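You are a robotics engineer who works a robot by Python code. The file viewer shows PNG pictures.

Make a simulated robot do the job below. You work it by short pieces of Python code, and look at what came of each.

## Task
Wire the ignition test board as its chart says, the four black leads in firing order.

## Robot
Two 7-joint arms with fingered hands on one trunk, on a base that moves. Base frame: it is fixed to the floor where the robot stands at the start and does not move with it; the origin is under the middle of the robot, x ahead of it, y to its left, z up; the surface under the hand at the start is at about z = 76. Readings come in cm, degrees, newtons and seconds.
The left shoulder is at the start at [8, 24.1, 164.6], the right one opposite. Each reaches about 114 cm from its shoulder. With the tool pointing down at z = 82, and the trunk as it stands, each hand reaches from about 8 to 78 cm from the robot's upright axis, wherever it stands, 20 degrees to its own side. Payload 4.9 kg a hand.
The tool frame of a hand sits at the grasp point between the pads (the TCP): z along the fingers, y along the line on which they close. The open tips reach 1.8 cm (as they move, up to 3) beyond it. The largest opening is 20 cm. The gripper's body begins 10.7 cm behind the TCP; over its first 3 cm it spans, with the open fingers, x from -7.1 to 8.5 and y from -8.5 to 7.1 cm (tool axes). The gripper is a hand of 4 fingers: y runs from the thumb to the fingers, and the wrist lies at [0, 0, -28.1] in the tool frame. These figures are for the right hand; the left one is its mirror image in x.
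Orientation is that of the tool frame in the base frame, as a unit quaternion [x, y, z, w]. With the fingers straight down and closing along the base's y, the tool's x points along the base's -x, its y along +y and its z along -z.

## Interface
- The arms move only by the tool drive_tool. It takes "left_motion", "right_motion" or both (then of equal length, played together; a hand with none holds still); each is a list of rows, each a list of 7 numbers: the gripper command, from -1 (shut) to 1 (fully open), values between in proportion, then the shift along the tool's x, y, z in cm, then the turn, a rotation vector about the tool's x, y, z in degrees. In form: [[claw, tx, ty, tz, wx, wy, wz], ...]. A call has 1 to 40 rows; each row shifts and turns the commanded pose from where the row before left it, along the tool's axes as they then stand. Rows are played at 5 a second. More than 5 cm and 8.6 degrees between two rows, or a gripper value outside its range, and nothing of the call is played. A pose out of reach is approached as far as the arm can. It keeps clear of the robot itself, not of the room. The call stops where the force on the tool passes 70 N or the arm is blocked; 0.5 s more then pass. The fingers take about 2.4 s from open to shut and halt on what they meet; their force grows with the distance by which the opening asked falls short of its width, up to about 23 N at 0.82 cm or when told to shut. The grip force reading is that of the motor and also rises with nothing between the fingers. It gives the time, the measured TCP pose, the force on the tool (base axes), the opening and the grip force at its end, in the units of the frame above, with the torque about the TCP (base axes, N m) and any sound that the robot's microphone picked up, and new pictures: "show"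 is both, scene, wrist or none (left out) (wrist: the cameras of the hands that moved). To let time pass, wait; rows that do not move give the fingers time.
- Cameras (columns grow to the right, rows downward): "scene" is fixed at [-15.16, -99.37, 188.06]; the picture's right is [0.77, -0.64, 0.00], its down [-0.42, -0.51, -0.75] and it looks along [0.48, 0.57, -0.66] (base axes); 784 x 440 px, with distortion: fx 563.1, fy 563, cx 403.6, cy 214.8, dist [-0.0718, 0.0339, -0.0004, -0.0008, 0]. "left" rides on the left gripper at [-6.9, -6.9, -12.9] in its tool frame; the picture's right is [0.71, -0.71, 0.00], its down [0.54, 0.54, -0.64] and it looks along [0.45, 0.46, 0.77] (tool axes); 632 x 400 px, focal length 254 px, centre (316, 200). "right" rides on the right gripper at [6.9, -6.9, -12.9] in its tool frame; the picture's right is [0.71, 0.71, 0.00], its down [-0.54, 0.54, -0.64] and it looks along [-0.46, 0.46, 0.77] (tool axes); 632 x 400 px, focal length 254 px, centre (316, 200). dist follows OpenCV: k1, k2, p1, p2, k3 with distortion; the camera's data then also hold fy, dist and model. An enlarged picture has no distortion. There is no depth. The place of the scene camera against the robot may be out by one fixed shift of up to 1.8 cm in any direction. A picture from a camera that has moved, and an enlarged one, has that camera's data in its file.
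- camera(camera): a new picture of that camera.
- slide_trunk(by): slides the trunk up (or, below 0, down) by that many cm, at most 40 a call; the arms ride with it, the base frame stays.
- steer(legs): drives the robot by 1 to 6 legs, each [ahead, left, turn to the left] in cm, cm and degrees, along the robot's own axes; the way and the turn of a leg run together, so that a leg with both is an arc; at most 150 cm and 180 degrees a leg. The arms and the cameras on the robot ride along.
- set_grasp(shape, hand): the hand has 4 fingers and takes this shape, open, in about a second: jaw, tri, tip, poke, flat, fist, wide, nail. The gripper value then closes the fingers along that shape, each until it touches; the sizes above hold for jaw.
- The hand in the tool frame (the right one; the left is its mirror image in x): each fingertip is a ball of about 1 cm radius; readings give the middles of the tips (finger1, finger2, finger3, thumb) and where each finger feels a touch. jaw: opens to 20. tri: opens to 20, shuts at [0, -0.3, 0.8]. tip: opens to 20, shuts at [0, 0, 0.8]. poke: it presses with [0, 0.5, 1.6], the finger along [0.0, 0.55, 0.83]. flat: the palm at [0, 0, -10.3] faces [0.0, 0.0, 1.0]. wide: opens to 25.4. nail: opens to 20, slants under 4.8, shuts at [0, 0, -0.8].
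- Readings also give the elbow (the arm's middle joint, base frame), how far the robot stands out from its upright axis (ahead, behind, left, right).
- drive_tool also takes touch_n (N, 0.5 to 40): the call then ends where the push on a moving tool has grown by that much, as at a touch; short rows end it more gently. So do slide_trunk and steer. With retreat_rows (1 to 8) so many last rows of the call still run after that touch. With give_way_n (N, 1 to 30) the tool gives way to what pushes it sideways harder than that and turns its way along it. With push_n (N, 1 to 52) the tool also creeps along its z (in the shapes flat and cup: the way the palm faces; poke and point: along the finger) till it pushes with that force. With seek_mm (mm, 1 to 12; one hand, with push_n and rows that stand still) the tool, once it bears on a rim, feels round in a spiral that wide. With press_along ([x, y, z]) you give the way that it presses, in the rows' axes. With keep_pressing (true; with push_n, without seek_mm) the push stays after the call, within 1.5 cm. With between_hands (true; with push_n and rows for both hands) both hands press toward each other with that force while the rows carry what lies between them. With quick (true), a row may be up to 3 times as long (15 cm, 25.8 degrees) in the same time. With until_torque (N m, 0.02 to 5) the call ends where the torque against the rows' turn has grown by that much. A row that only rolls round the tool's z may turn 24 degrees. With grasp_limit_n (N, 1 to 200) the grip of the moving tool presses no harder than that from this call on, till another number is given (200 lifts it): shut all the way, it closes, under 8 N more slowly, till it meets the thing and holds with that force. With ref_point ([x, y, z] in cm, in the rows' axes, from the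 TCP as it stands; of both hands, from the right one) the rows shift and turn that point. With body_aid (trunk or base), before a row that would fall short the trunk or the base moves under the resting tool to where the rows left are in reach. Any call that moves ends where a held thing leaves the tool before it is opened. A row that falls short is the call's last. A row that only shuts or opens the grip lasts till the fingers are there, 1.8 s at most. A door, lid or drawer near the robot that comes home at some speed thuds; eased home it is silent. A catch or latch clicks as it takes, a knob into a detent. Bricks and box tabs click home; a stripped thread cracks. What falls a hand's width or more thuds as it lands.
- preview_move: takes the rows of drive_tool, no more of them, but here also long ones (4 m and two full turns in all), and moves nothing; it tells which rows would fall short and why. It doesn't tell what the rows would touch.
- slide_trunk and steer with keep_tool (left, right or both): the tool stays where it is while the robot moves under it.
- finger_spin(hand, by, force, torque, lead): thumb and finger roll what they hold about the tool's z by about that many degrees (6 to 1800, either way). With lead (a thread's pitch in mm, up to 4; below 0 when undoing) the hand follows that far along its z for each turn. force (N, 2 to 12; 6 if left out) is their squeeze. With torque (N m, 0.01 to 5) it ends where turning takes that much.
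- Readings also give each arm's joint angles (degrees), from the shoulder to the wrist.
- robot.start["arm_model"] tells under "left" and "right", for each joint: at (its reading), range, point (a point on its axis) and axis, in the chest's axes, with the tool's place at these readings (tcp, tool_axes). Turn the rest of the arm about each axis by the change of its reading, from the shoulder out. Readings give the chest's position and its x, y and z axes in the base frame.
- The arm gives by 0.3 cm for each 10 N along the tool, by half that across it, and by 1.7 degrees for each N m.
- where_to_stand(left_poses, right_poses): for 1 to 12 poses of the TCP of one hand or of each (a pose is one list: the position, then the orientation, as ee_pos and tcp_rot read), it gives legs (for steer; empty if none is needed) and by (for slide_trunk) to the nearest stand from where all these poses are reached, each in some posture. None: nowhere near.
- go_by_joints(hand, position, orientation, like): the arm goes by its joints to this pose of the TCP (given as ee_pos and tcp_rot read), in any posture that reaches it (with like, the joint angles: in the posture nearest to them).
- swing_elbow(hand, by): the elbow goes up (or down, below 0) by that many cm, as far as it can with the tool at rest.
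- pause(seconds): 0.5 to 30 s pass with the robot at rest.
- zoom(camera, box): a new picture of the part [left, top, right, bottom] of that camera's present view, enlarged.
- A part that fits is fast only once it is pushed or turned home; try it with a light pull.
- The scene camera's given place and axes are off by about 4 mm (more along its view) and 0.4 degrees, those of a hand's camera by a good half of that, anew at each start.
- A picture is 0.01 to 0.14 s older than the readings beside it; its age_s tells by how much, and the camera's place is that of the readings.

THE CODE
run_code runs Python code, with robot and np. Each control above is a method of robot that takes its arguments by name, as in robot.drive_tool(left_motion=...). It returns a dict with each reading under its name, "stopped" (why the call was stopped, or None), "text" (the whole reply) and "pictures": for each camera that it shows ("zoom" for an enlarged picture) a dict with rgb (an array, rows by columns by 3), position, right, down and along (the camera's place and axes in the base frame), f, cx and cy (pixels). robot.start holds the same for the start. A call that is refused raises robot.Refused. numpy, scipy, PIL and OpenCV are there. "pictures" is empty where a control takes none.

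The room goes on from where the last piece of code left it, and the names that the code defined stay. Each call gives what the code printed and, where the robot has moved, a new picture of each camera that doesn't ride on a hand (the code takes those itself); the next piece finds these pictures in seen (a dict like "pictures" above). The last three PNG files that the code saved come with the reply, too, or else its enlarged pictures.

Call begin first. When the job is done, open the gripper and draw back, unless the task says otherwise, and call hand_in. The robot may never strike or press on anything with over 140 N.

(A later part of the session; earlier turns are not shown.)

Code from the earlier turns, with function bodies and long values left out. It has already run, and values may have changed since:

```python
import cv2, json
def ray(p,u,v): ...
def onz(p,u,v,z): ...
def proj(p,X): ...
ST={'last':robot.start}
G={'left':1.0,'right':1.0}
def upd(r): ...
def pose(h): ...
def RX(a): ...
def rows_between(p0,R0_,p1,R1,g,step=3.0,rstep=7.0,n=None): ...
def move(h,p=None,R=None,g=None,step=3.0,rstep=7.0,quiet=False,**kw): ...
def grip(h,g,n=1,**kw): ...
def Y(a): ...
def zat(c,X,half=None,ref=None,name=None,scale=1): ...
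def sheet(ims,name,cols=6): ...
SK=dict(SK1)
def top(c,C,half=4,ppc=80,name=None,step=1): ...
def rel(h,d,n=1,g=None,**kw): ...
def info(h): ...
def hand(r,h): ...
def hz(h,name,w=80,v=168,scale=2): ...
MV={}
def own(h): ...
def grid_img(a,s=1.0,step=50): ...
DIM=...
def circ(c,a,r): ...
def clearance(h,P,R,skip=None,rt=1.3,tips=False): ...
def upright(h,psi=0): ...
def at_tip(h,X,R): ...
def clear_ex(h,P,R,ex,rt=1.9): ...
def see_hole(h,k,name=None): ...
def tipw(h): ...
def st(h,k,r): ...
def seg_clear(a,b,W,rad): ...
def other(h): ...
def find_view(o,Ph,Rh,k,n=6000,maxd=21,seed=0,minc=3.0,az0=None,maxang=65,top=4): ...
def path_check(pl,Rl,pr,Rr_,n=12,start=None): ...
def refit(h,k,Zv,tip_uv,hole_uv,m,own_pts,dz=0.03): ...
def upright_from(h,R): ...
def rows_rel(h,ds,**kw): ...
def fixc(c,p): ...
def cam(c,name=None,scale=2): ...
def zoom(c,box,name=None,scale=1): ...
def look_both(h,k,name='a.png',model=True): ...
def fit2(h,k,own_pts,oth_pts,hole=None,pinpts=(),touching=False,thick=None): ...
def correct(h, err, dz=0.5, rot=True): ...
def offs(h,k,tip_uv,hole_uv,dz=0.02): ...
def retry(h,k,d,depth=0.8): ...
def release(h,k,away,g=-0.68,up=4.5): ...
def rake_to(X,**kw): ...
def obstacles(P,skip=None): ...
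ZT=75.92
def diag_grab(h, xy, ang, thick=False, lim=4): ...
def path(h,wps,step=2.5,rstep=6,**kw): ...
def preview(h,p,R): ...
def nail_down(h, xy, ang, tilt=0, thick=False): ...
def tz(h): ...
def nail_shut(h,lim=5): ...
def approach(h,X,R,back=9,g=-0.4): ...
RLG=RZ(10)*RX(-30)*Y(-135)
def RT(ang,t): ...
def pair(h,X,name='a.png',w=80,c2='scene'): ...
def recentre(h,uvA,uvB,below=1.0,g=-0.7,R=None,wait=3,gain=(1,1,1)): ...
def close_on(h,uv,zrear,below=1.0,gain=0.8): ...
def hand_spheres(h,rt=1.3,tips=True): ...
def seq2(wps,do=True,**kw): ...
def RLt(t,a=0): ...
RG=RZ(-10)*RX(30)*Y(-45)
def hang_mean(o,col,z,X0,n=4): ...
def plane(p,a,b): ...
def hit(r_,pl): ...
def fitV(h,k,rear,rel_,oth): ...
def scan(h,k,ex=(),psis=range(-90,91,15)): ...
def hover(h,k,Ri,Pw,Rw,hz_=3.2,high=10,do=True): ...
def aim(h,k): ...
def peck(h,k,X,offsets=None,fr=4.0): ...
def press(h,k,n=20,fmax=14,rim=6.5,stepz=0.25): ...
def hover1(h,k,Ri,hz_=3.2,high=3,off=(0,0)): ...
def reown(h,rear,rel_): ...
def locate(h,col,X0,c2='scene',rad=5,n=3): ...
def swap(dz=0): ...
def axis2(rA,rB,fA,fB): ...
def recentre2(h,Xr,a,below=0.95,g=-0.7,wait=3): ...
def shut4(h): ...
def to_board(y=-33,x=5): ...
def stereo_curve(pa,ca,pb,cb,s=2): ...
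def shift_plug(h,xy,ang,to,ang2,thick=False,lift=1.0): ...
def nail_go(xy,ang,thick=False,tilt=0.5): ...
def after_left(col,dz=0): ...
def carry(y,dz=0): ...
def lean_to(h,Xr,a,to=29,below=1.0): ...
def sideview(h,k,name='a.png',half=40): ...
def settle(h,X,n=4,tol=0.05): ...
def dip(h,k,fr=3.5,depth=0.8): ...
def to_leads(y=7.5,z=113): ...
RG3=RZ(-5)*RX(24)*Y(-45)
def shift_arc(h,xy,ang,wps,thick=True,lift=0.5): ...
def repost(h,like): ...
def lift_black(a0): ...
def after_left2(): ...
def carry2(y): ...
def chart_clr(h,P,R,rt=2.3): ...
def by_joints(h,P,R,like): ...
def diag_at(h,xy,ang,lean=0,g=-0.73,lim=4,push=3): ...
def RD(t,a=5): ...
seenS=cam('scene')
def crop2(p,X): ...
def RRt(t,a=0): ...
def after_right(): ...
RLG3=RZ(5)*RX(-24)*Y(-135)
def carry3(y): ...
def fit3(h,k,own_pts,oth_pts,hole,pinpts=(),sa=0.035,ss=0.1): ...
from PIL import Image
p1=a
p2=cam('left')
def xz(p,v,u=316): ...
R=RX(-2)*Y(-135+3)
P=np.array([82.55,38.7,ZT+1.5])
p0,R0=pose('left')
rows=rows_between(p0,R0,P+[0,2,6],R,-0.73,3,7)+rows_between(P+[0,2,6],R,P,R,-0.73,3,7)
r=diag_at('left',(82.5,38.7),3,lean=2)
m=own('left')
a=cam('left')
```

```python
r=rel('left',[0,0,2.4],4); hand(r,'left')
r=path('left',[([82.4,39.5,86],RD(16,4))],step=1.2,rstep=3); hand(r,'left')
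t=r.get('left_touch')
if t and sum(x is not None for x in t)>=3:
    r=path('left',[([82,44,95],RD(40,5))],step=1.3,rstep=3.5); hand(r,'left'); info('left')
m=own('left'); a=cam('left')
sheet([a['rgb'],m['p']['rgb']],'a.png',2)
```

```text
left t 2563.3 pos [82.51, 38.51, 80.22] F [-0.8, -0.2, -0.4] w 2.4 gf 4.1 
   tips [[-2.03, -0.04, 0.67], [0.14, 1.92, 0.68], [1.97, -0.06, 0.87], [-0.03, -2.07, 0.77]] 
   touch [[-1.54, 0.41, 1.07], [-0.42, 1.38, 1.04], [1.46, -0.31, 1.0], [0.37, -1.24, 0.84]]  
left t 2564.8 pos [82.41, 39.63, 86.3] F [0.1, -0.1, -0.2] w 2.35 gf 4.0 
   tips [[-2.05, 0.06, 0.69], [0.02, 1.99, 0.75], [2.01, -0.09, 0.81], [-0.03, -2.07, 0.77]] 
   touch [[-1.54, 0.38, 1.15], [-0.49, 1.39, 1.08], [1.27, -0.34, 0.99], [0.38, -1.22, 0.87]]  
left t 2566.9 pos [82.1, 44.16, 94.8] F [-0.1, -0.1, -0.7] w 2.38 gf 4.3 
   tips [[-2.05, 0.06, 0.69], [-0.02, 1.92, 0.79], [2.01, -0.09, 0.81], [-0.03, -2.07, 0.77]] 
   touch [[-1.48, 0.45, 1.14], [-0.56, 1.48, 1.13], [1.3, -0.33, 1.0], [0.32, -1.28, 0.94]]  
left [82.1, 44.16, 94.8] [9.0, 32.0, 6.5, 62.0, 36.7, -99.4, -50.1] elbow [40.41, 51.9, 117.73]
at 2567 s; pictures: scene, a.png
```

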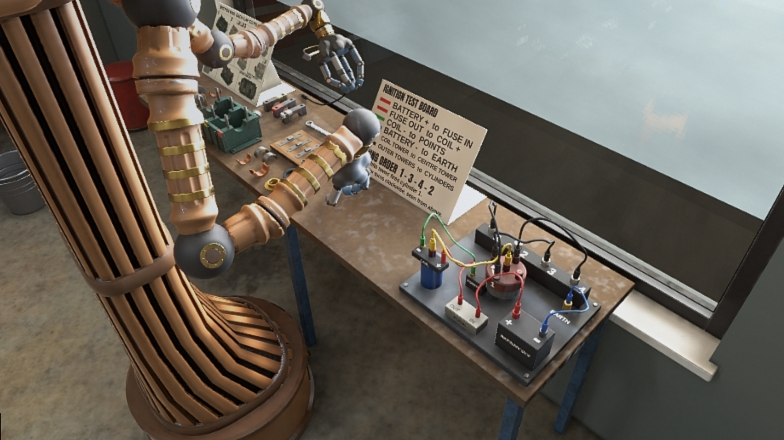

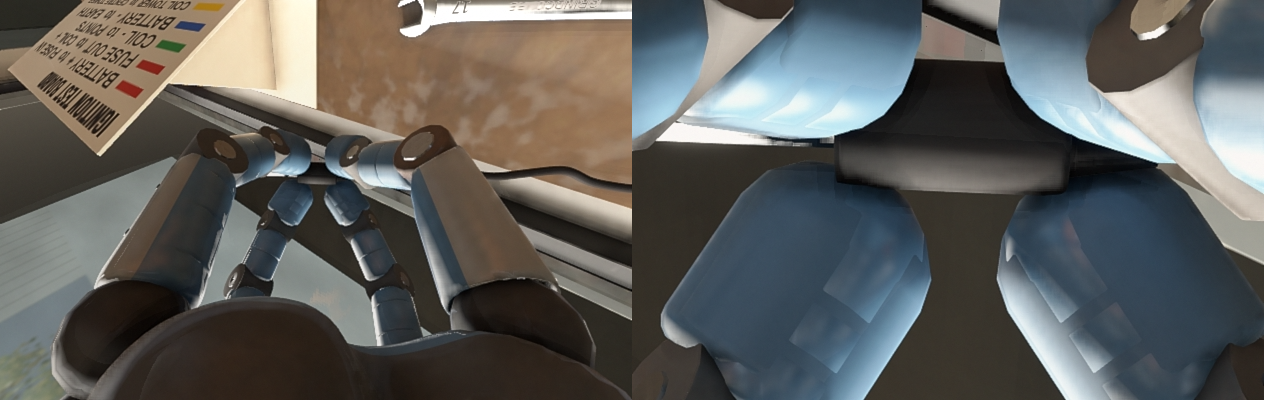

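```python
r=path('left',[([81,48,103],RD(62,5)),([80,52,111],RD(78,5))],step=1.3,rstep=3.5); hand(r,'left'); info('left')
z1=zat('scene',[80,58,92],half=90,ref=seenS)
r=upd(robot.slide_trunk(by=13.8)); hand(r,'left'); info('left'); info('right')
z2=zat('scene',[80,55,100],half=90,ref=seenS)
sheet([z1['rgb'],z2['rgb']],'a.png',2)
```

```text
left t 2570.9 pos [79.97, 51.81, 110.8] F [0.3, 0.2, 0.4] w 2.41 gf 3.0 
   tips [[-1.99, 0.01, 0.66], [0.08, 2.05, 0.67], [2.09, -0.03, 0.73], [-0.03, -2.07, 0.77]] 
   touch [[-1.39, 0.39, 1.07], [-0.51, 1.36, 1.09], [1.3, -0.27, 0.98], [0.35, -1.33, 0.89]]  
left [79.97, 51.81, 110.8] [24.5, 36.3, 4.3, 55.4, 74.8, -112.5, -48.7] elbow [40.34, 59.89, 119.89]
left t 2573.2 pos [79.77, 51.78, 124.5] F [0.5, 0.3, -0.8] w 2.33 gf 3.1 
   tips [[-2.02, -0.02, 0.69], [0.02, 2.01, 0.83], [2.09, -0.03, 0.73], [-0.03, -2.07, 0.77]] 
   touch [[-1.55, 0.54, 1.15], [-0.54, 1.39, 1.09], [1.3, -0.2, 0.97], [0.31, -1.3, 1.04]]  
left [79.77, 51.78, 124.5] [24.4, 36.2, 4.5, 55.7, 74.8, -112.7, -48.6] elbow [40.23, 59.9, 133.72]
right [43.91, -0.68, 111.31] [-51.6, -30.9, 54.6, 127.2, 56.1, -99.4, -29.0] elbow [2.87, -19.49, 127.89]
at 2573 s; pictures: scene, a.png
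```

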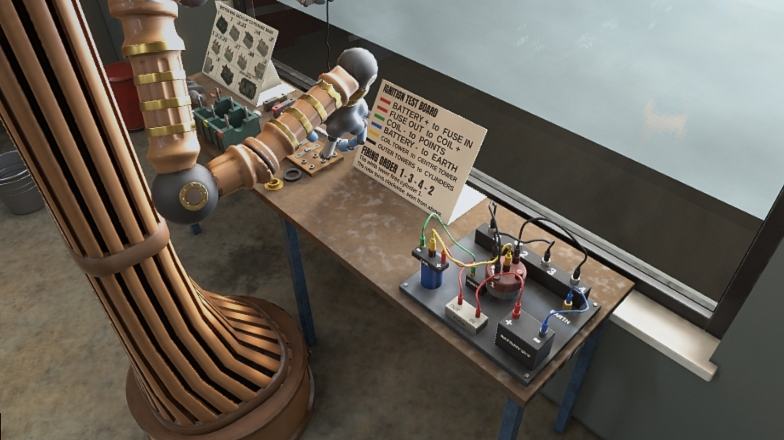

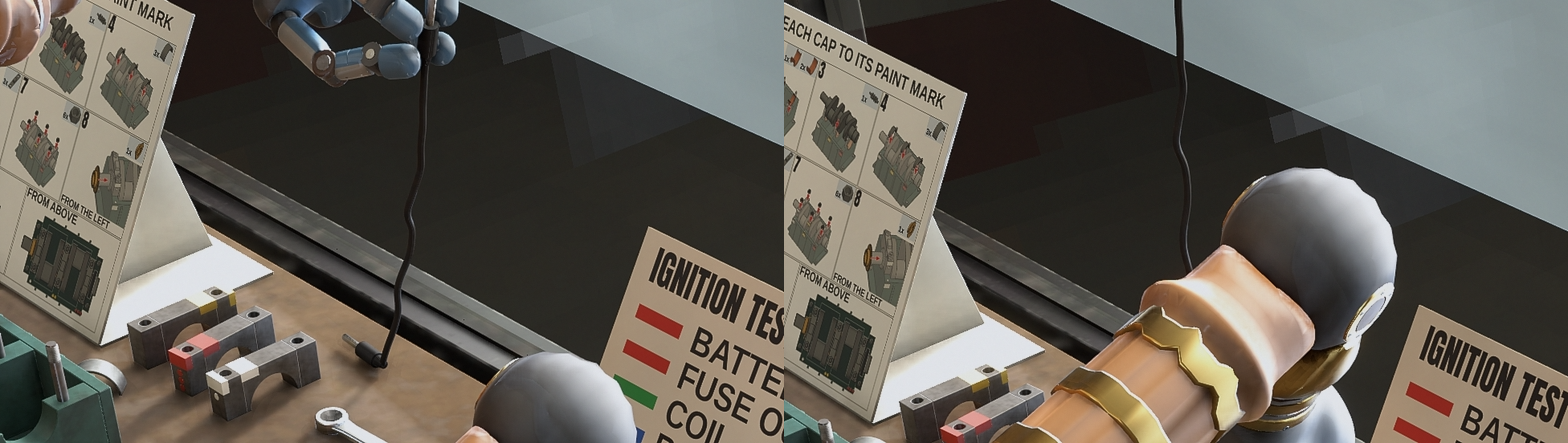

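```python
r=move('right',[42,-22,111],RX(36)*Y(-45),quiet=True); info('right')
z0=zat('scene',[80,52,88],half=60,ref=seenS)
r=path('left',[([72,49,125],RD(77,7)),([60,40,125],RD(75,10)),([58,26,124],RD(75,10))],step=1.2,rstep=3); hand(r,'left'); info('left')
b=ST['last']['robot x, y, heading']
r=upd(robot.steer(legs=[[6.5-b[0],7.8-b[1],-b[2]]])); print(r['robot x, y, heading'],r['stopped']); hand(r,'left')
upd(robot.pause(seconds=26)); info('left'); info('right')
Pl,Rl=pose('left')
B=zat('scene',[Pl[0],Pl[1]+2,86],ref=seenS)
sheet([z0['rgb'],grid_img(B['rgb'])],'a.png',2)
```

```text
right [42.03, -22.15, 110.94] [-59.2, -43.0, 77.1, 107.0, 77.9, -99.0, -51.0] elbow [1.47, -28.49, 134.08]
left t 2585.4 pos [58.17, 25.93, 123.9] F [0.4, 0.5, -0.2] w 2.37 gf 2.7 
   tips [[-1.94, -0.02, 0.65], [-0.07, 2.02, 0.8], [2.09, -0.03, 0.73], [-0.03, -2.07, 0.77]] 
   touch [[-1.33, 0.53, 1.11], [-0.51, 1.38, 1.02], [1.35, -0.23, 1.05], [0.24, -1.3, 1.01]]  
left [58.17, 25.93, 123.9] [19.8, -5.9, -10.6, 113.6, 74.6, -93.7, -27.4] elbow [13.21, 46.19, 122.48]
[5.67, 8.09, -0.5] stopped in leg 1: the held thing left the tool; the commanded pose is now the measured one
left t 2588.6 pos [59.1, 11.05, 124.11] F [-0.5, -0.4, 0.1] w 0.0 gf 3.5 
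   tips [[-1.25, -0.1, 1.14], [0.01, 0.94, 1.03], [1.19, -0.04, 0.89], [-0.01, -0.97, 0.9]] 
   touch None stopped in leg 1: the held thing left the tool; the commanded pose is now the measured one ['heard: thud']
left [59.1, 11.03, 124.11] [19.9, -5.8, -10.5, 113.7, 74.6, -93.9, -27.3] elbow [13.78, 31.36, 122.41]
right [42.85, -37.03, 111.16] [-59.5, -42.9, 77.2, 107.2, 77.8, -99.0, -50.6] elbow [2.41, -43.87, 134.17]
at 2615 s; pictures: scene, a.png
```

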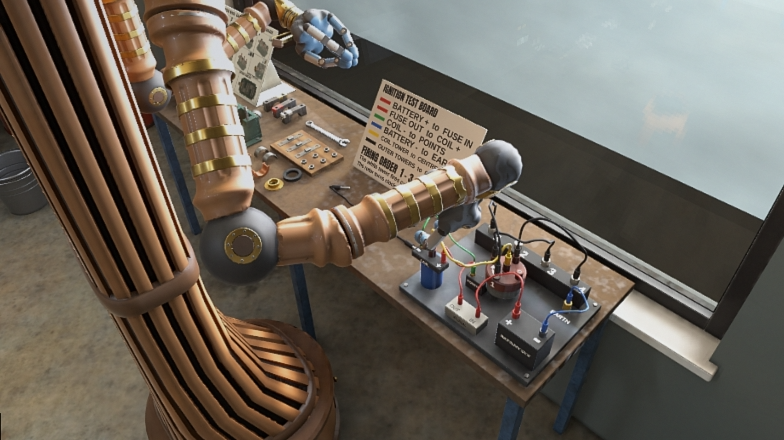

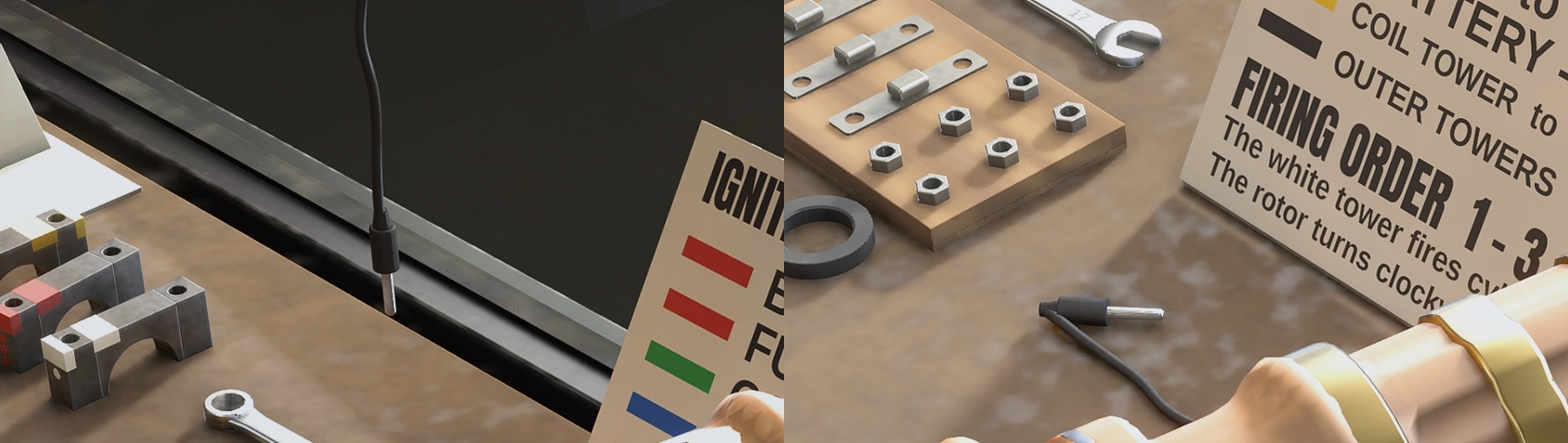

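```python
grip('left',-0.3,4,grasp_limit_n=200)
r=path('left',[([58,14,116],RD(50,5)),([60,12,108],RD(15,0))],step=2.5); info('left')
r=move('right',[50,-20,113],RX(36)*Y(-45),quiet=True); info('right')
grip('left',0.6,5)
a=cam('left'); Image.fromarray(grid_img(cv2.resize(a['rgb'],None,fx=2,fy=2))).save('a.png')
z=zat('scene',[55,2,77],half=110,ref=seenS); Image.fromarray(z['rgb']).save('b.png')
```

```text
left [59.88, 11.9, 107.78] [5.2, 4.6, -21.8, 108.2, 16.9, -107.2, -22.6] elbow [21.88, 31.02, 123.14]
right [49.9, -20.02, 113.17] [-69.9, -37.0, 71.6, 117.8, 71.0, -93.3, -29.6] elbow [8.68, -41.49, 130.94]
at 2623 s; pictures: scene, a.png, b.png
```

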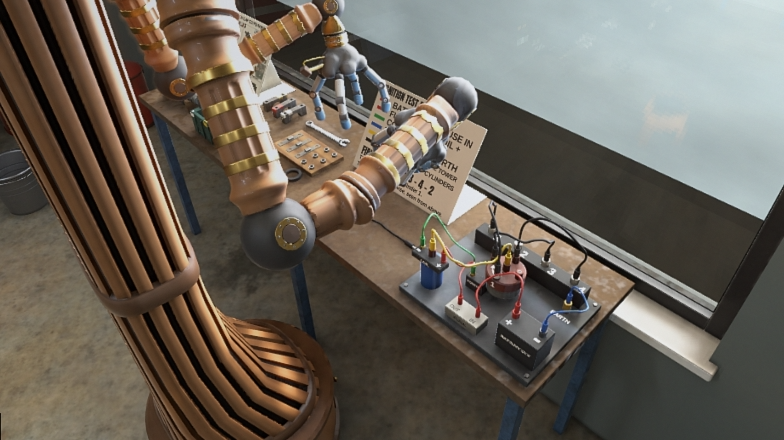

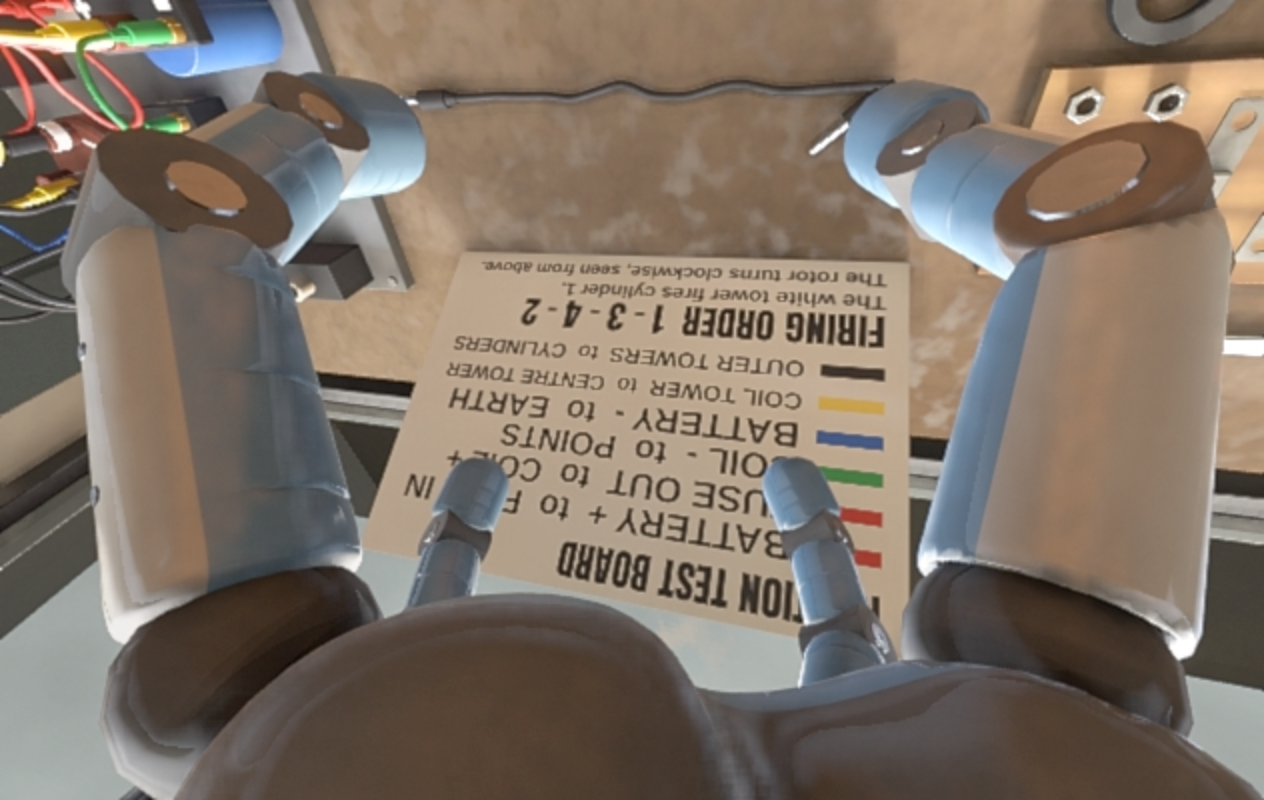

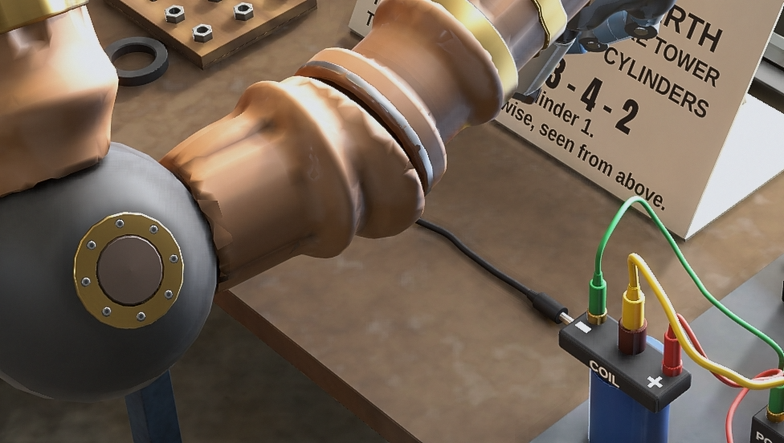

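```python
X=onz(a,430/2,100/2,76.7); X2=onz(a,850/2,122/2,76.7); print(X,X2)
print(SK['coil-'],SK['coilT'],SK['points'])
r=move('right',[44,-32,113],RX(40)*Y(-45),quiet=True); info('right')
G['left']=-0.5
Pv=np.array([X[0]+1.5,X[1]+5,92]); Rv=RX(-8)*Y(-135)
print(path_check(Pv,Rv,None,None))
r=move('left',Pv,Rv,quiet=True,step=2.5); info('left')
im,z=top('left',[X[0],X[1],76.7],half=(4,5),name='b.png')
a=cam('left'); Image.fromarray(grid_img(cv2.resize(a['rgb'],None,fx=2,fy=2))).save('a.png')
```

```text
[ 58.37 -14.35  76.7 ] [58.46 19.86 76.7 ]
[ 53.01 -25.54  88.49] [ 53.1  -29.12  89.88] [ 60.11 -36.86  82.7 ]
right [44.05, -31.94, 113.0] [-60.5, -43.7, 74.1, 111.3, 81.7, -96.0, -45.3] elbow [2.36, -44.29, 134.43]
{'gap': 20.7, 'left': (11.8, 'plug_coil-'), 'right': (17.5, 'plug_coilT'), 'maxd': np.float64(45.4)}
left [59.91, -9.41, 92.08] [-17.5, 20.1, -32.0, 69.4, 16.0, -80.6, 2.2] elbow [31.43, 24.41, 126.6]
at 2627 s; pictures: scene, b.png, a.png
```

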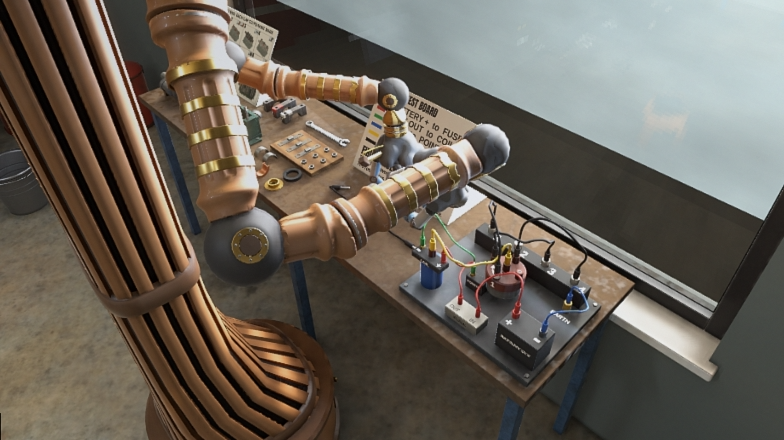

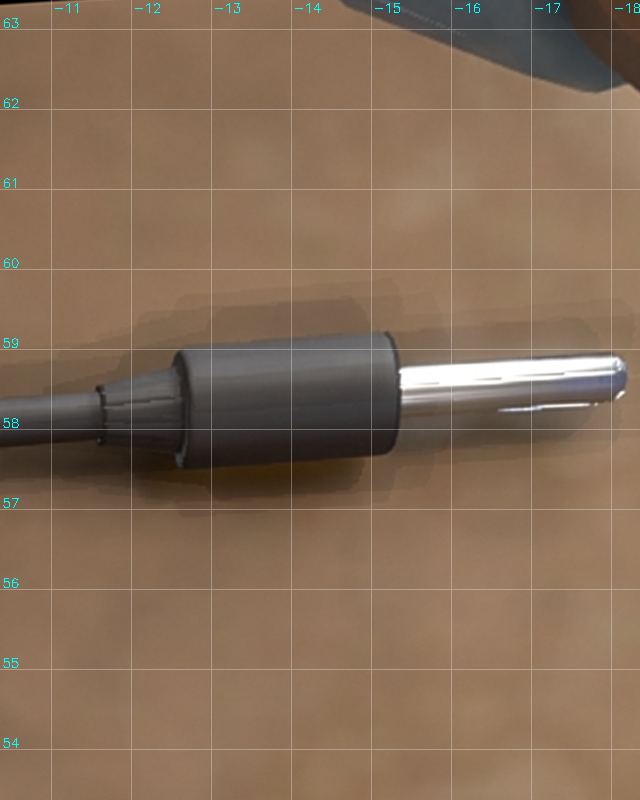

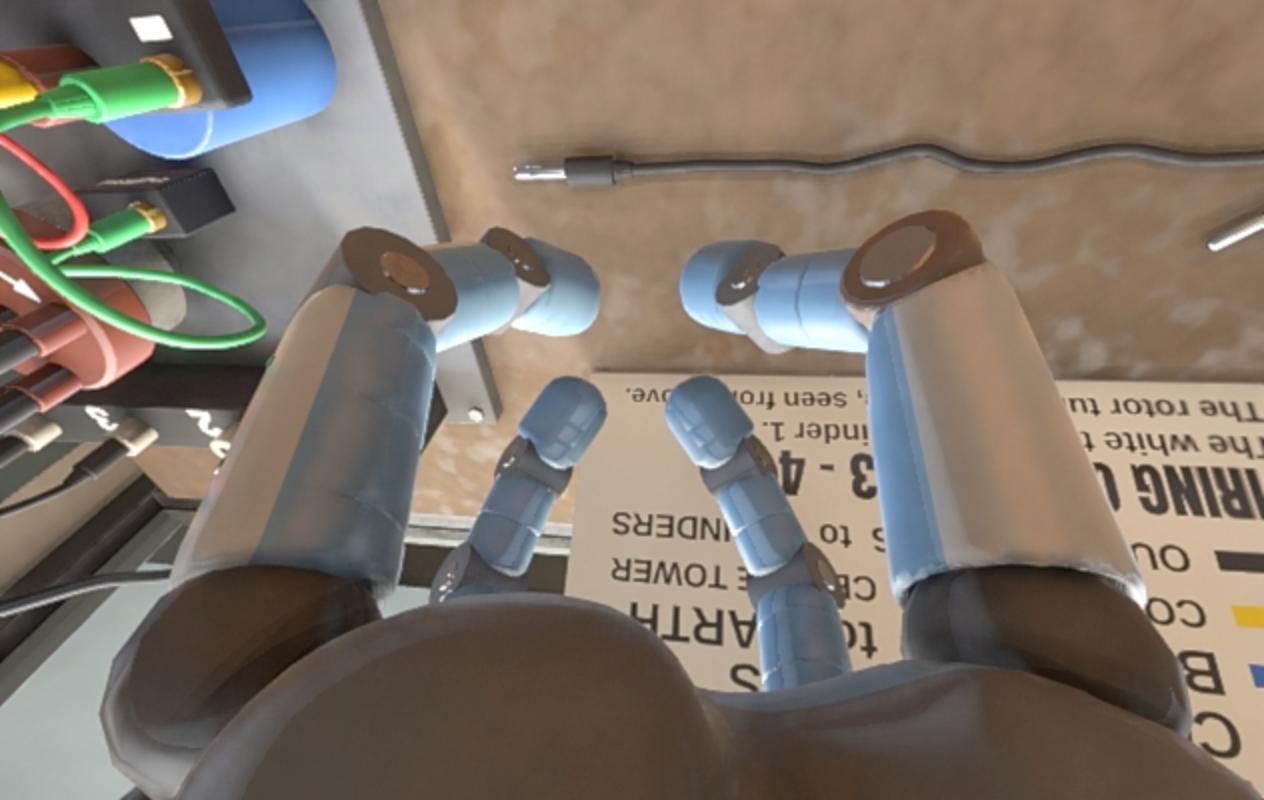

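```python
Rg=Y(-135+4); Pg=np.array([58.35,-13.8,ZT+2])
print(clearance('left',Pg,Rg,None,2.3,False), chart_clr('left',Pg,Rg))
r=move('right',[42,-36,113],RX(42)*Y(-45),quiet=True)
r=upd(robot.slide_trunk(by=-3,touch_n=5)); info('left'); info('right')
r=diag_at('left',(58.35,-13.8),4,lean=0); print(r['stopped']); info('left')
m=own('left'); a=cam('left')
sheet([a['rgb'],m['p']['rgb']],'a.png',2)
```

```text
(0.8699999999999979, 'table') (np.float64(9.9), array([ 6.55,  0.  , -4.7 ,  1.3 ]))
left [59.79, -9.45, 89.08] [-16.4, 20.3, -33.7, 69.2, 16.6, -80.1, 2.5] elbow [31.65, 24.47, 123.76]
right [41.99, -36.0, 110.05] [-59.2, -45.6, 76.2, 106.7, 85.8, -97.9, -50.5] elbow [1.49, -45.39, 132.49]
left t=2638.5 pos [58.35, -13.84, 79.24] F [-0.4, 0.0, -0.4] w 2.7 gf 0.0 stop: None
left t 2641.1 pos [58.46, -14.01, 78.06] F [-1.2, -1.2, 0.9] w 2.7 gf 0.2 
   tips [[-2.29, 0.03, 0.79], [0.04, 2.27, 0.8], [2.33, 0.07, 0.75], [0.04, -2.28, 0.79]] 
   touch [None, [0.09, 2.07, 1.81], None, None] stopped in row 10 (left hand): the force on the tool changed by as much as was asked; the commanded pose now lies on the row's line, as far along as the tool got 
left t 2643.1 pos [58.27, -13.83, 78.13] F [-0.2, -0.2, 0.8] w 2.05 gf 2.8 
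   tips [[-1.97, -0.16, 0.82], [0.09, 2.01, 0.77], [1.99, -0.03, 0.85], [0.09, -1.94, 0.85]] 
   touch [[-1.5, 0.5, 1.14], [-0.57, 1.48, 1.04], [1.32, -0.12, 0.98], [0.26, -1.15, 1.14]]  
None
left [58.27, -13.83, 78.13] [-37.8, 37.6, -32.2, 23.3, 22.6, -58.0, 11.5] elbow [36.82, 11.91, 131.12]
at 2643 s; pictures: scene, a.png
```

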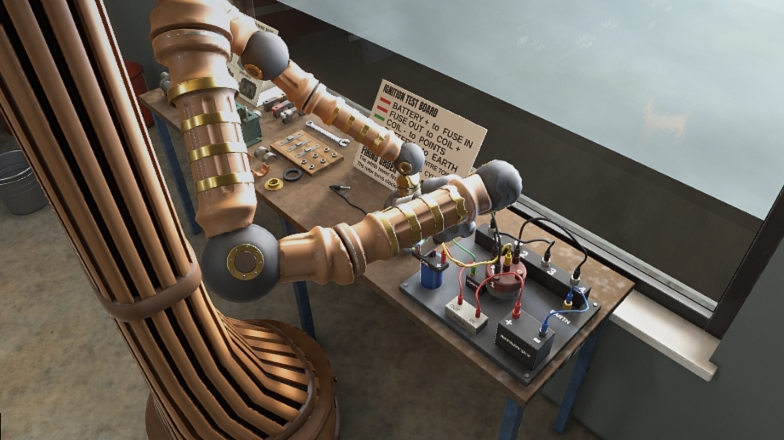

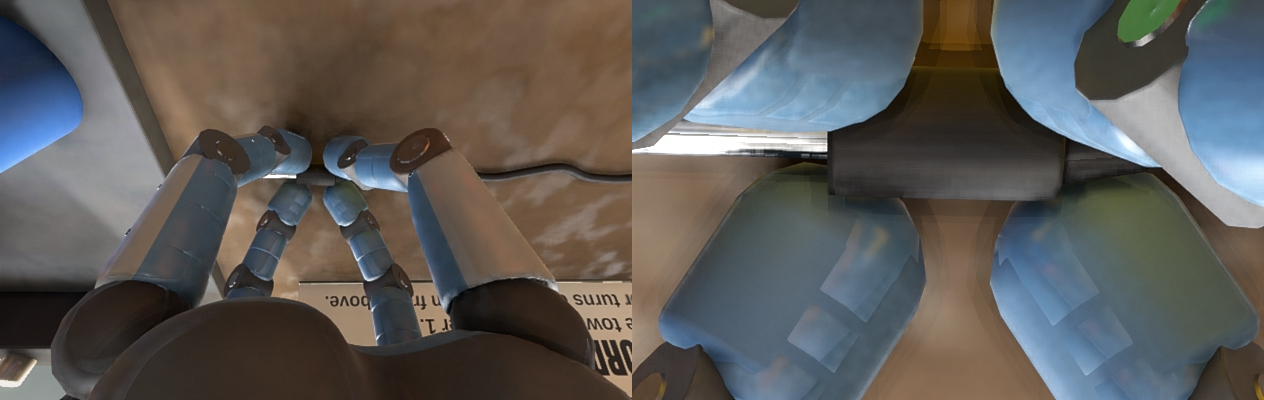

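```python
grip('left',-0.73,4,grasp_limit_n=200)
r=rel('left',[0,0,9],6); 
r=move('right',[42,-34,116],RX(46)*Y(-45),quiet=True)
r=upd(robot.slide_trunk(by=-6.5,touch_n=4)); info('left'); info('right'); print(ST['last']['chest position'])
im,z=top('left',[58.35,-13.9,76.7],half=(3,4),name='b.png')
```

```text
left [58.06, -13.72, 80.48] [-27.0, 28.1, -34.9, 55.5, 16.0, -79.1, 15.1] elbow [34.67, 19.12, 120.29]
right [42.04, -33.96, 109.63] [-60.2, -49.5, 77.3, 112.2, 94.1, -97.3, -45.1] elbow [0.37, -46.9, 128.26]
[6.56, 7.56, 158.19]
at 2653 s; pictures: scene, b.png
```

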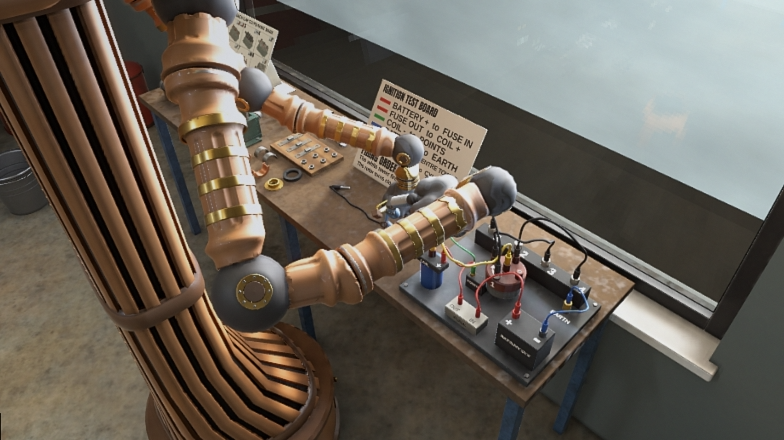

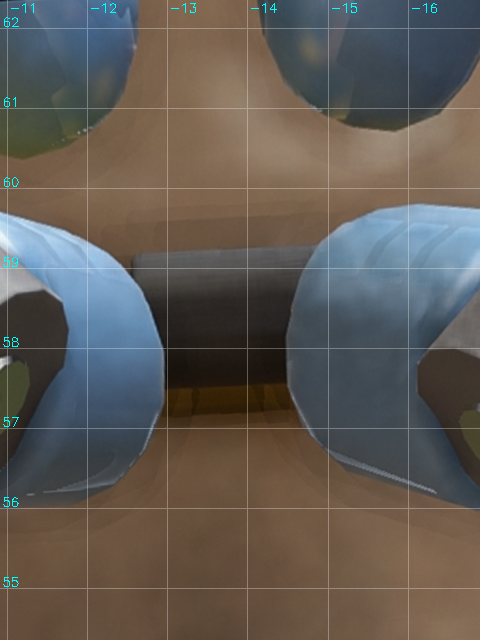

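```python
r=diag_at('left',(58.37,-13.8),4,lean=0,push=4); print(r['stopped']); info('left')
m=own('left'); a=cam('left')
sheet([a['rgb'],m['p']['rgb']],'a.png',2)
print(RG.apply([0,0,1]),RG3.apply([0,0,1]),RLG.apply([0,0,1]),RLG3.apply([0,0,1]))
```

```text
left t=2660.1 pos [58.47, -13.7, 79.13] F [-0.3, -0.5, 0.9] w 2.84 gf 0.1 stop: None
left t 2662.9 pos [58.48, -13.82, 78.0] F [0.3, -0.3, 0.6] w 2.84 gf 0.1 
   tips [[-2.35, 0.01, 0.77], [0.03, 2.27, 0.82], [2.29, 0.03, 0.81], [-0.01, -2.33, 0.79]] 
   touch [None, [-0.05, 2.06, 1.8], None, None] stopped in row 11 (left hand): the force on the tool changed by as much as was asked; the commanded pose now lies on the row's line, as far along as the tool got 
left t 2664.6 pos [58.48, -13.81, 77.95] F [0.1, 0.4, 2.6] w 2.42 gf 3.9 
   tips [[-2.11, -0.05, 0.74], [0.08, 1.98, 0.66], [2.0, 0.05, 0.72], [0.02, -1.96, 0.7]] 
   touch [[-1.6, 0.49, 0.99], [-0.51, 1.52, 0.9], [1.28, -0.21, 0.97], [0.14, -1.65, 1.3]]  
None
left [58.48, -13.81, 77.95] [-29.6, 30.5, -34.0, 47.3, 17.4, -74.0, 13.8] elbow [35.21, 17.69, 120.97]
[ 0.09  0.49 -0.87] [ 0.04  0.41 -0.91] [ 0.09 -0.49 -0.87] [ 0.04 -0.41 -0.91]
at 2665 s; pictures: scene, a.png
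```

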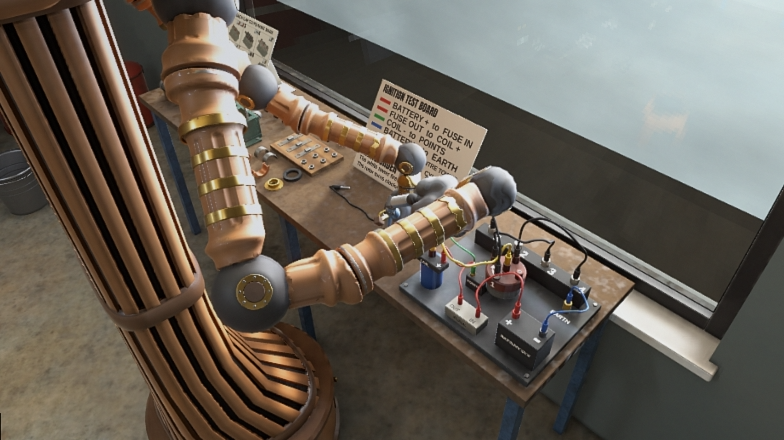

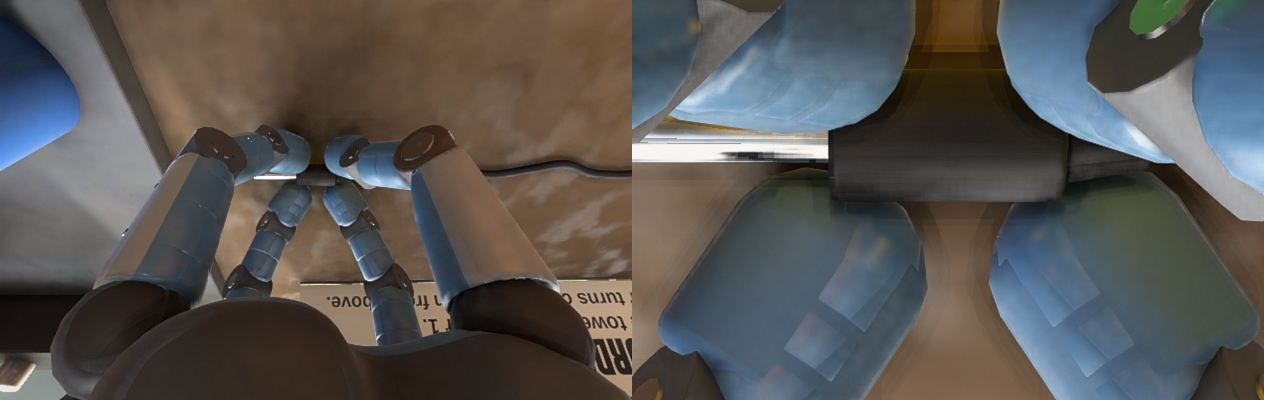

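```python
def gw():
    r=ST['last']; print('t',r['time'],'w',r['left_grip_width'],'gf',r['left_grip_force'],'tz',[None if x is None else x[2] for x in (r.get('left_touch') or [])])
r=rel('left',[0,0,2.4],4); gw()
r=path('left',[([58.5,-12,86],RD(16,4)),([58.5,-5,96],RD(40,6)),([58.5,4,105],RD(62,8)),([58.5,12,114],RD(75,10))],step=1.4,rstep=3.5); gw(); info('left'); print(r['stopped'])
m1=own('left')
r=upd(robot.slide_trunk(by=10,touch_n=8)); gw(); info('left'); info('right')
m2=own('left')
Pl,Rl=pose('left')
B=zat('scene',[Pl[0],Pl[1]+2,86],ref=seenS)
sheet([m1['p']['rgb'],m2['p']['rgb']],'a.png',2); Image.fromarray(B['rgb']).save('b.png')
```

```text
t 2665.9 w 2.39 gf 3.2 tz [1.04, 0.98, 0.99, 0.89]
t 2673.0 w 2.53 gf 3.3 tz [1.03, 0.93, 1.03, 0.89]
left [58.15, 11.97, 114.11] [13.1, -7.1, -2.8, 114.0, 75.5, -93.9, -29.0] elbow [12.61, 31.85, 113.08]
None
t 2679.8 w 2.42 gf 2.8 tz [1.04, 1.0, 1.01, 0.89]
left [58.06, 11.93, 124.16] [14.3, -7.1, -3.9, 114.0, 75.4, -94.1, -29.0] elbow [13.03, 31.55, 123.38]
right [41.97, -33.87, 119.49] [-60.4, -49.4, 77.4, 111.8, 94.1, -97.4, -45.3] elbow [0.89, -46.94, 138.4]
at 2680 s; pictures: scene, a.png, b.png
```

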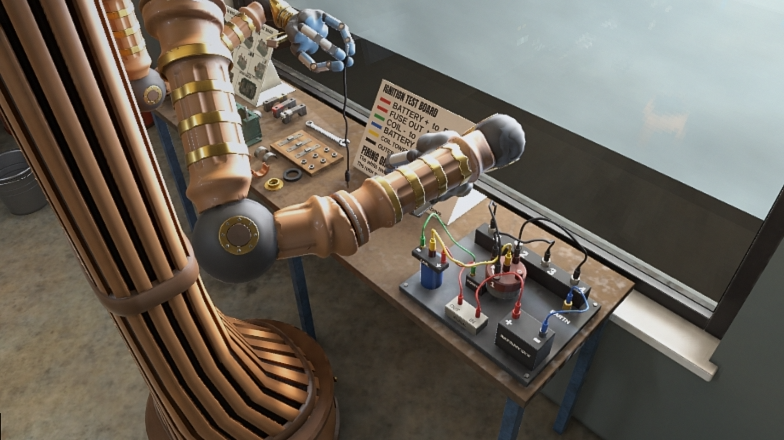

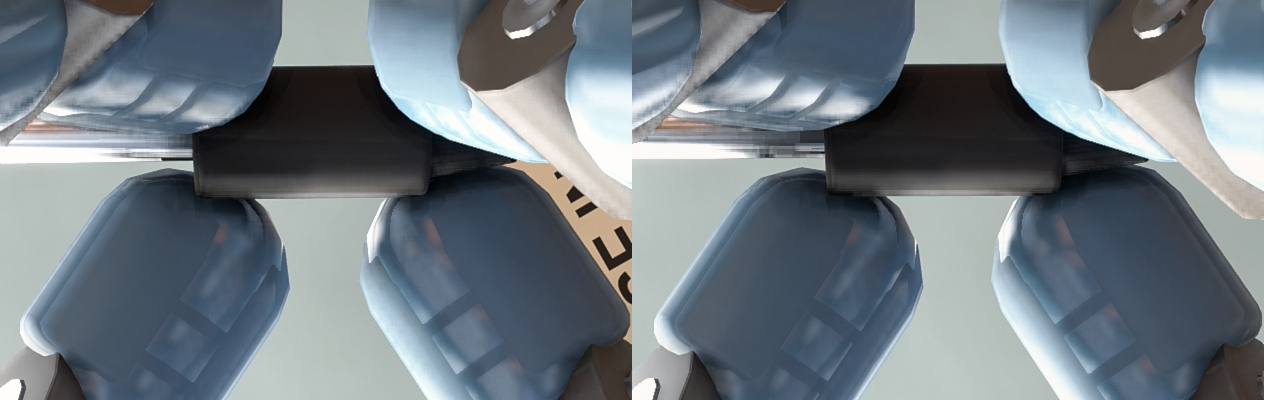

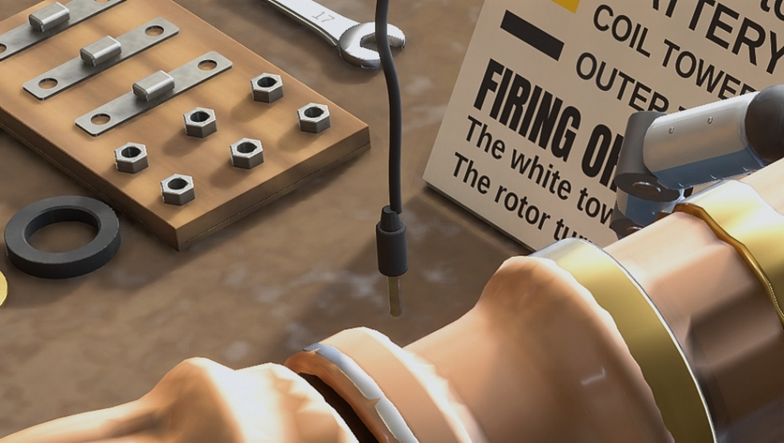

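```python
X0=np.array([58.3,12.5,85.6])
Bs=[]
for i in range(4):
    Bs.append(crop2(zat('scene',X0,ref=seenS),X0)); upd(robot.pause(seconds=0.5))
gw()
G['right']=-0.35
lean=RG.apply([0,0,-1]); lean[2]=0; lean/=np.linalg.norm(lean)
Pp=X0-RG.apply([0,0,0.7])+lean*9+[0,0,3]
print(path_check(None,None,[50,-10,108],RRt(38)))
r=path('right',[([50,-10,108],RRt(38)),(Pp,RG)],step=3,rstep=8); info('right'); gw()
A=cam('right')
sheet([grid_img(b['rgb']) for b in Bs],'a.png',2); Image.fromarray(grid_img(A['rgb'])).save('b.png')
```

```text
t 2683.3 w 2.42 gf 2.5 tz [1.06, 1.01, 0.95, 0.92]
{'gap': 20.3, 'left': (28.8, 'chart'), 'right': (16.5, 'plug_coil-'), 'maxd': np.float64(46.8)}
right [56.67, 3.29, 89.23] [-81.2, -13.1, 58.4, 87.9, 38.6, -66.7, -21.2] elbow [16.25, -24.28, 124.29]
t 2688.1 w 2.45 gf 3.4 tz [1.03, 0.99, 1.02, 0.93]
at 2688 s; pictures: scene, a.png, b.png
```

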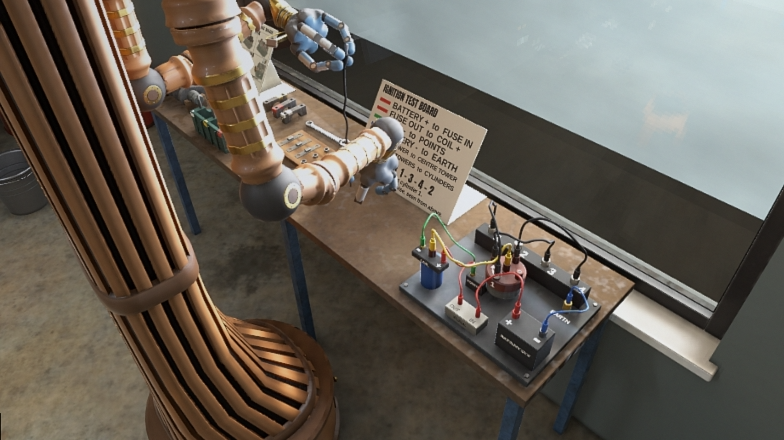

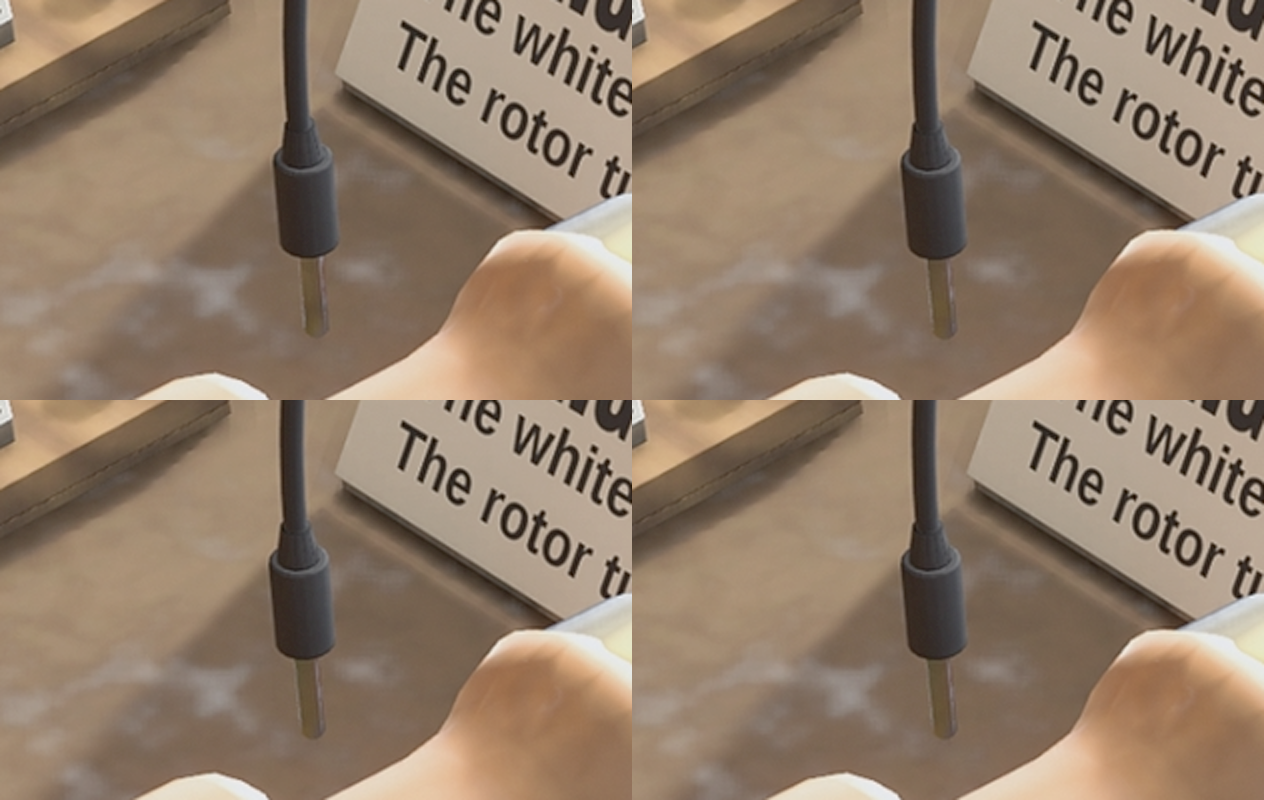

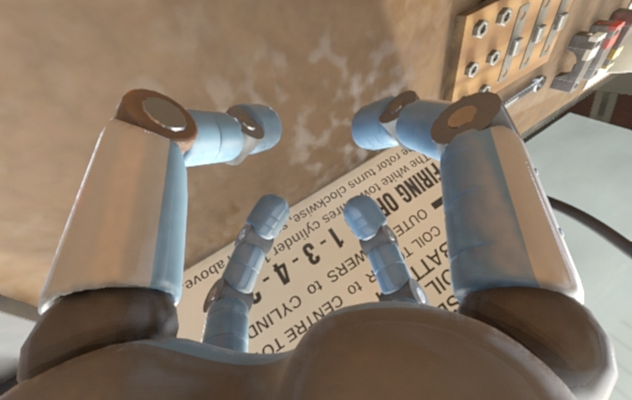

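```python
Bb=Bs[3]
for zz in (86.3,86.8,87.3): print(onz(Bb,300,163,zz))
X=np.array([58.3,12.6,85.8])
P=X-RG.apply([0,0,0.7])
path('right',[(P+lean*4.5+[0,0,0.3],RG)],step=2); path('right',[(P+lean*0.8,RG)],step=1.2); grip('right',-0.35,2)
A=hz('right',None,w=80); MV['pair']=(A,Bb)
Pp,Rp=pose('right'); a_=A['rgb'].copy(); cv2.drawMarker(a_,tuple(int(v) for v in proj(A,Pp+Rp.apply([0,0,0.7]))),(0,255,0),cv2.MARKER_CROSS,8,1)
sheet([grid_img(a_),grid_img(Bb['rgb'])],'a.png',2); gw(); print(Pp)
```

```text
[58.36 13.24 86.3 ]
[58.   12.68 86.8 ]
[57.63 12.12 87.3 ]
t 2692.0 w 2.45 gf 3.0 tz [1.01, 0.99, 1.01, 0.96]
[57.96 11.4  86.37]
at 2692 s; pictures: scene, a.png
```

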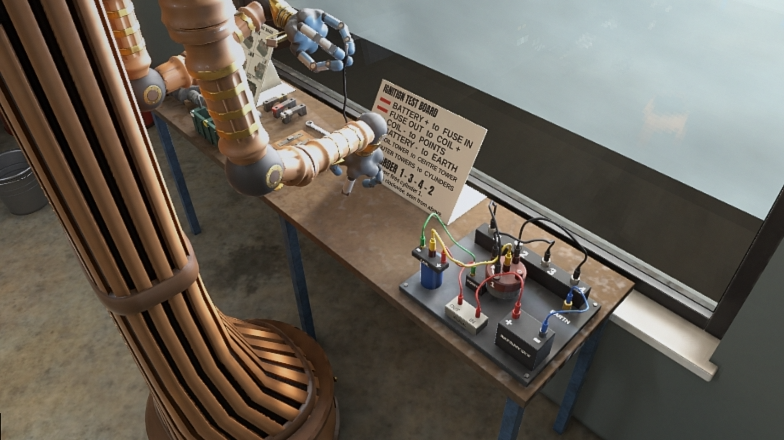

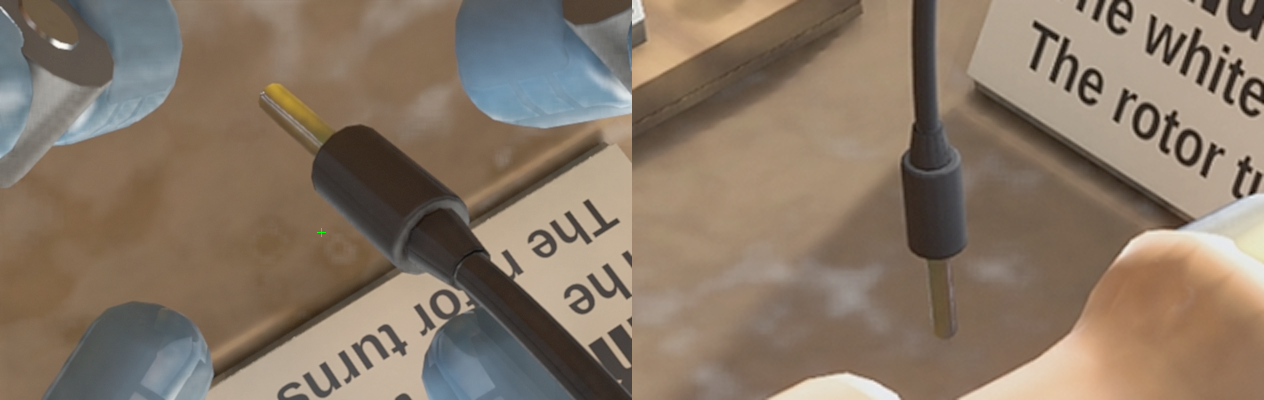

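```python
Xr,ax=axis2((431,234),(932,164),(270,93),(944,333))
recentre2('right',Xr,ax,below=0.85,g=-0.64)
A=hz('right',None,w=80); MV['pair']=(A,Bb)
Pp,Rp=pose('right'); a_=A['rgb'].copy(); cv2.drawMarker(a_,tuple(int(v) for v in proj(A,Pp+Rp.apply([0,0,0.7]))),(0,255,0),cv2.MARKER_CROSS,8,1)
cv2.drawMarker(a_,tuple(int(v) for v in proj(A,Xr)),(255,0,0),cv2.MARKER_CROSS,8,1)
Image.fromarray(grid_img(a_)).save('a.png'); gw(); print(Pp+Rp.apply([0,0,0.7])); hand(ST['last'],'right')
```

```text
rear [58.51 13.39 86.28] front [58.34 13.34 80.9 ] len 5.39 axis [-0.03 -0.01 -1.  ] res [0.14 0.14] [0.01 0.01]
move [ 0.46  1.64 -0.33]
t 2694.1 w 2.43 gf 2.9 tz [0.97, 1.03, 0.96, 0.99]
[58.69 13.36 85.4 ]
right t 2694.1 pos [58.63, 13.02, 86.01] F [0.6, -0.3, 0.1] w 3.58 gf 0.2 
   tips [[2.79, -0.05, 0.75], [-0.02, 2.8, 0.82], [-2.82, 0.03, 0.82], [0.0, -2.8, 0.9]] 
   touch None
at 2694 s; pictures: scene, a.png
```

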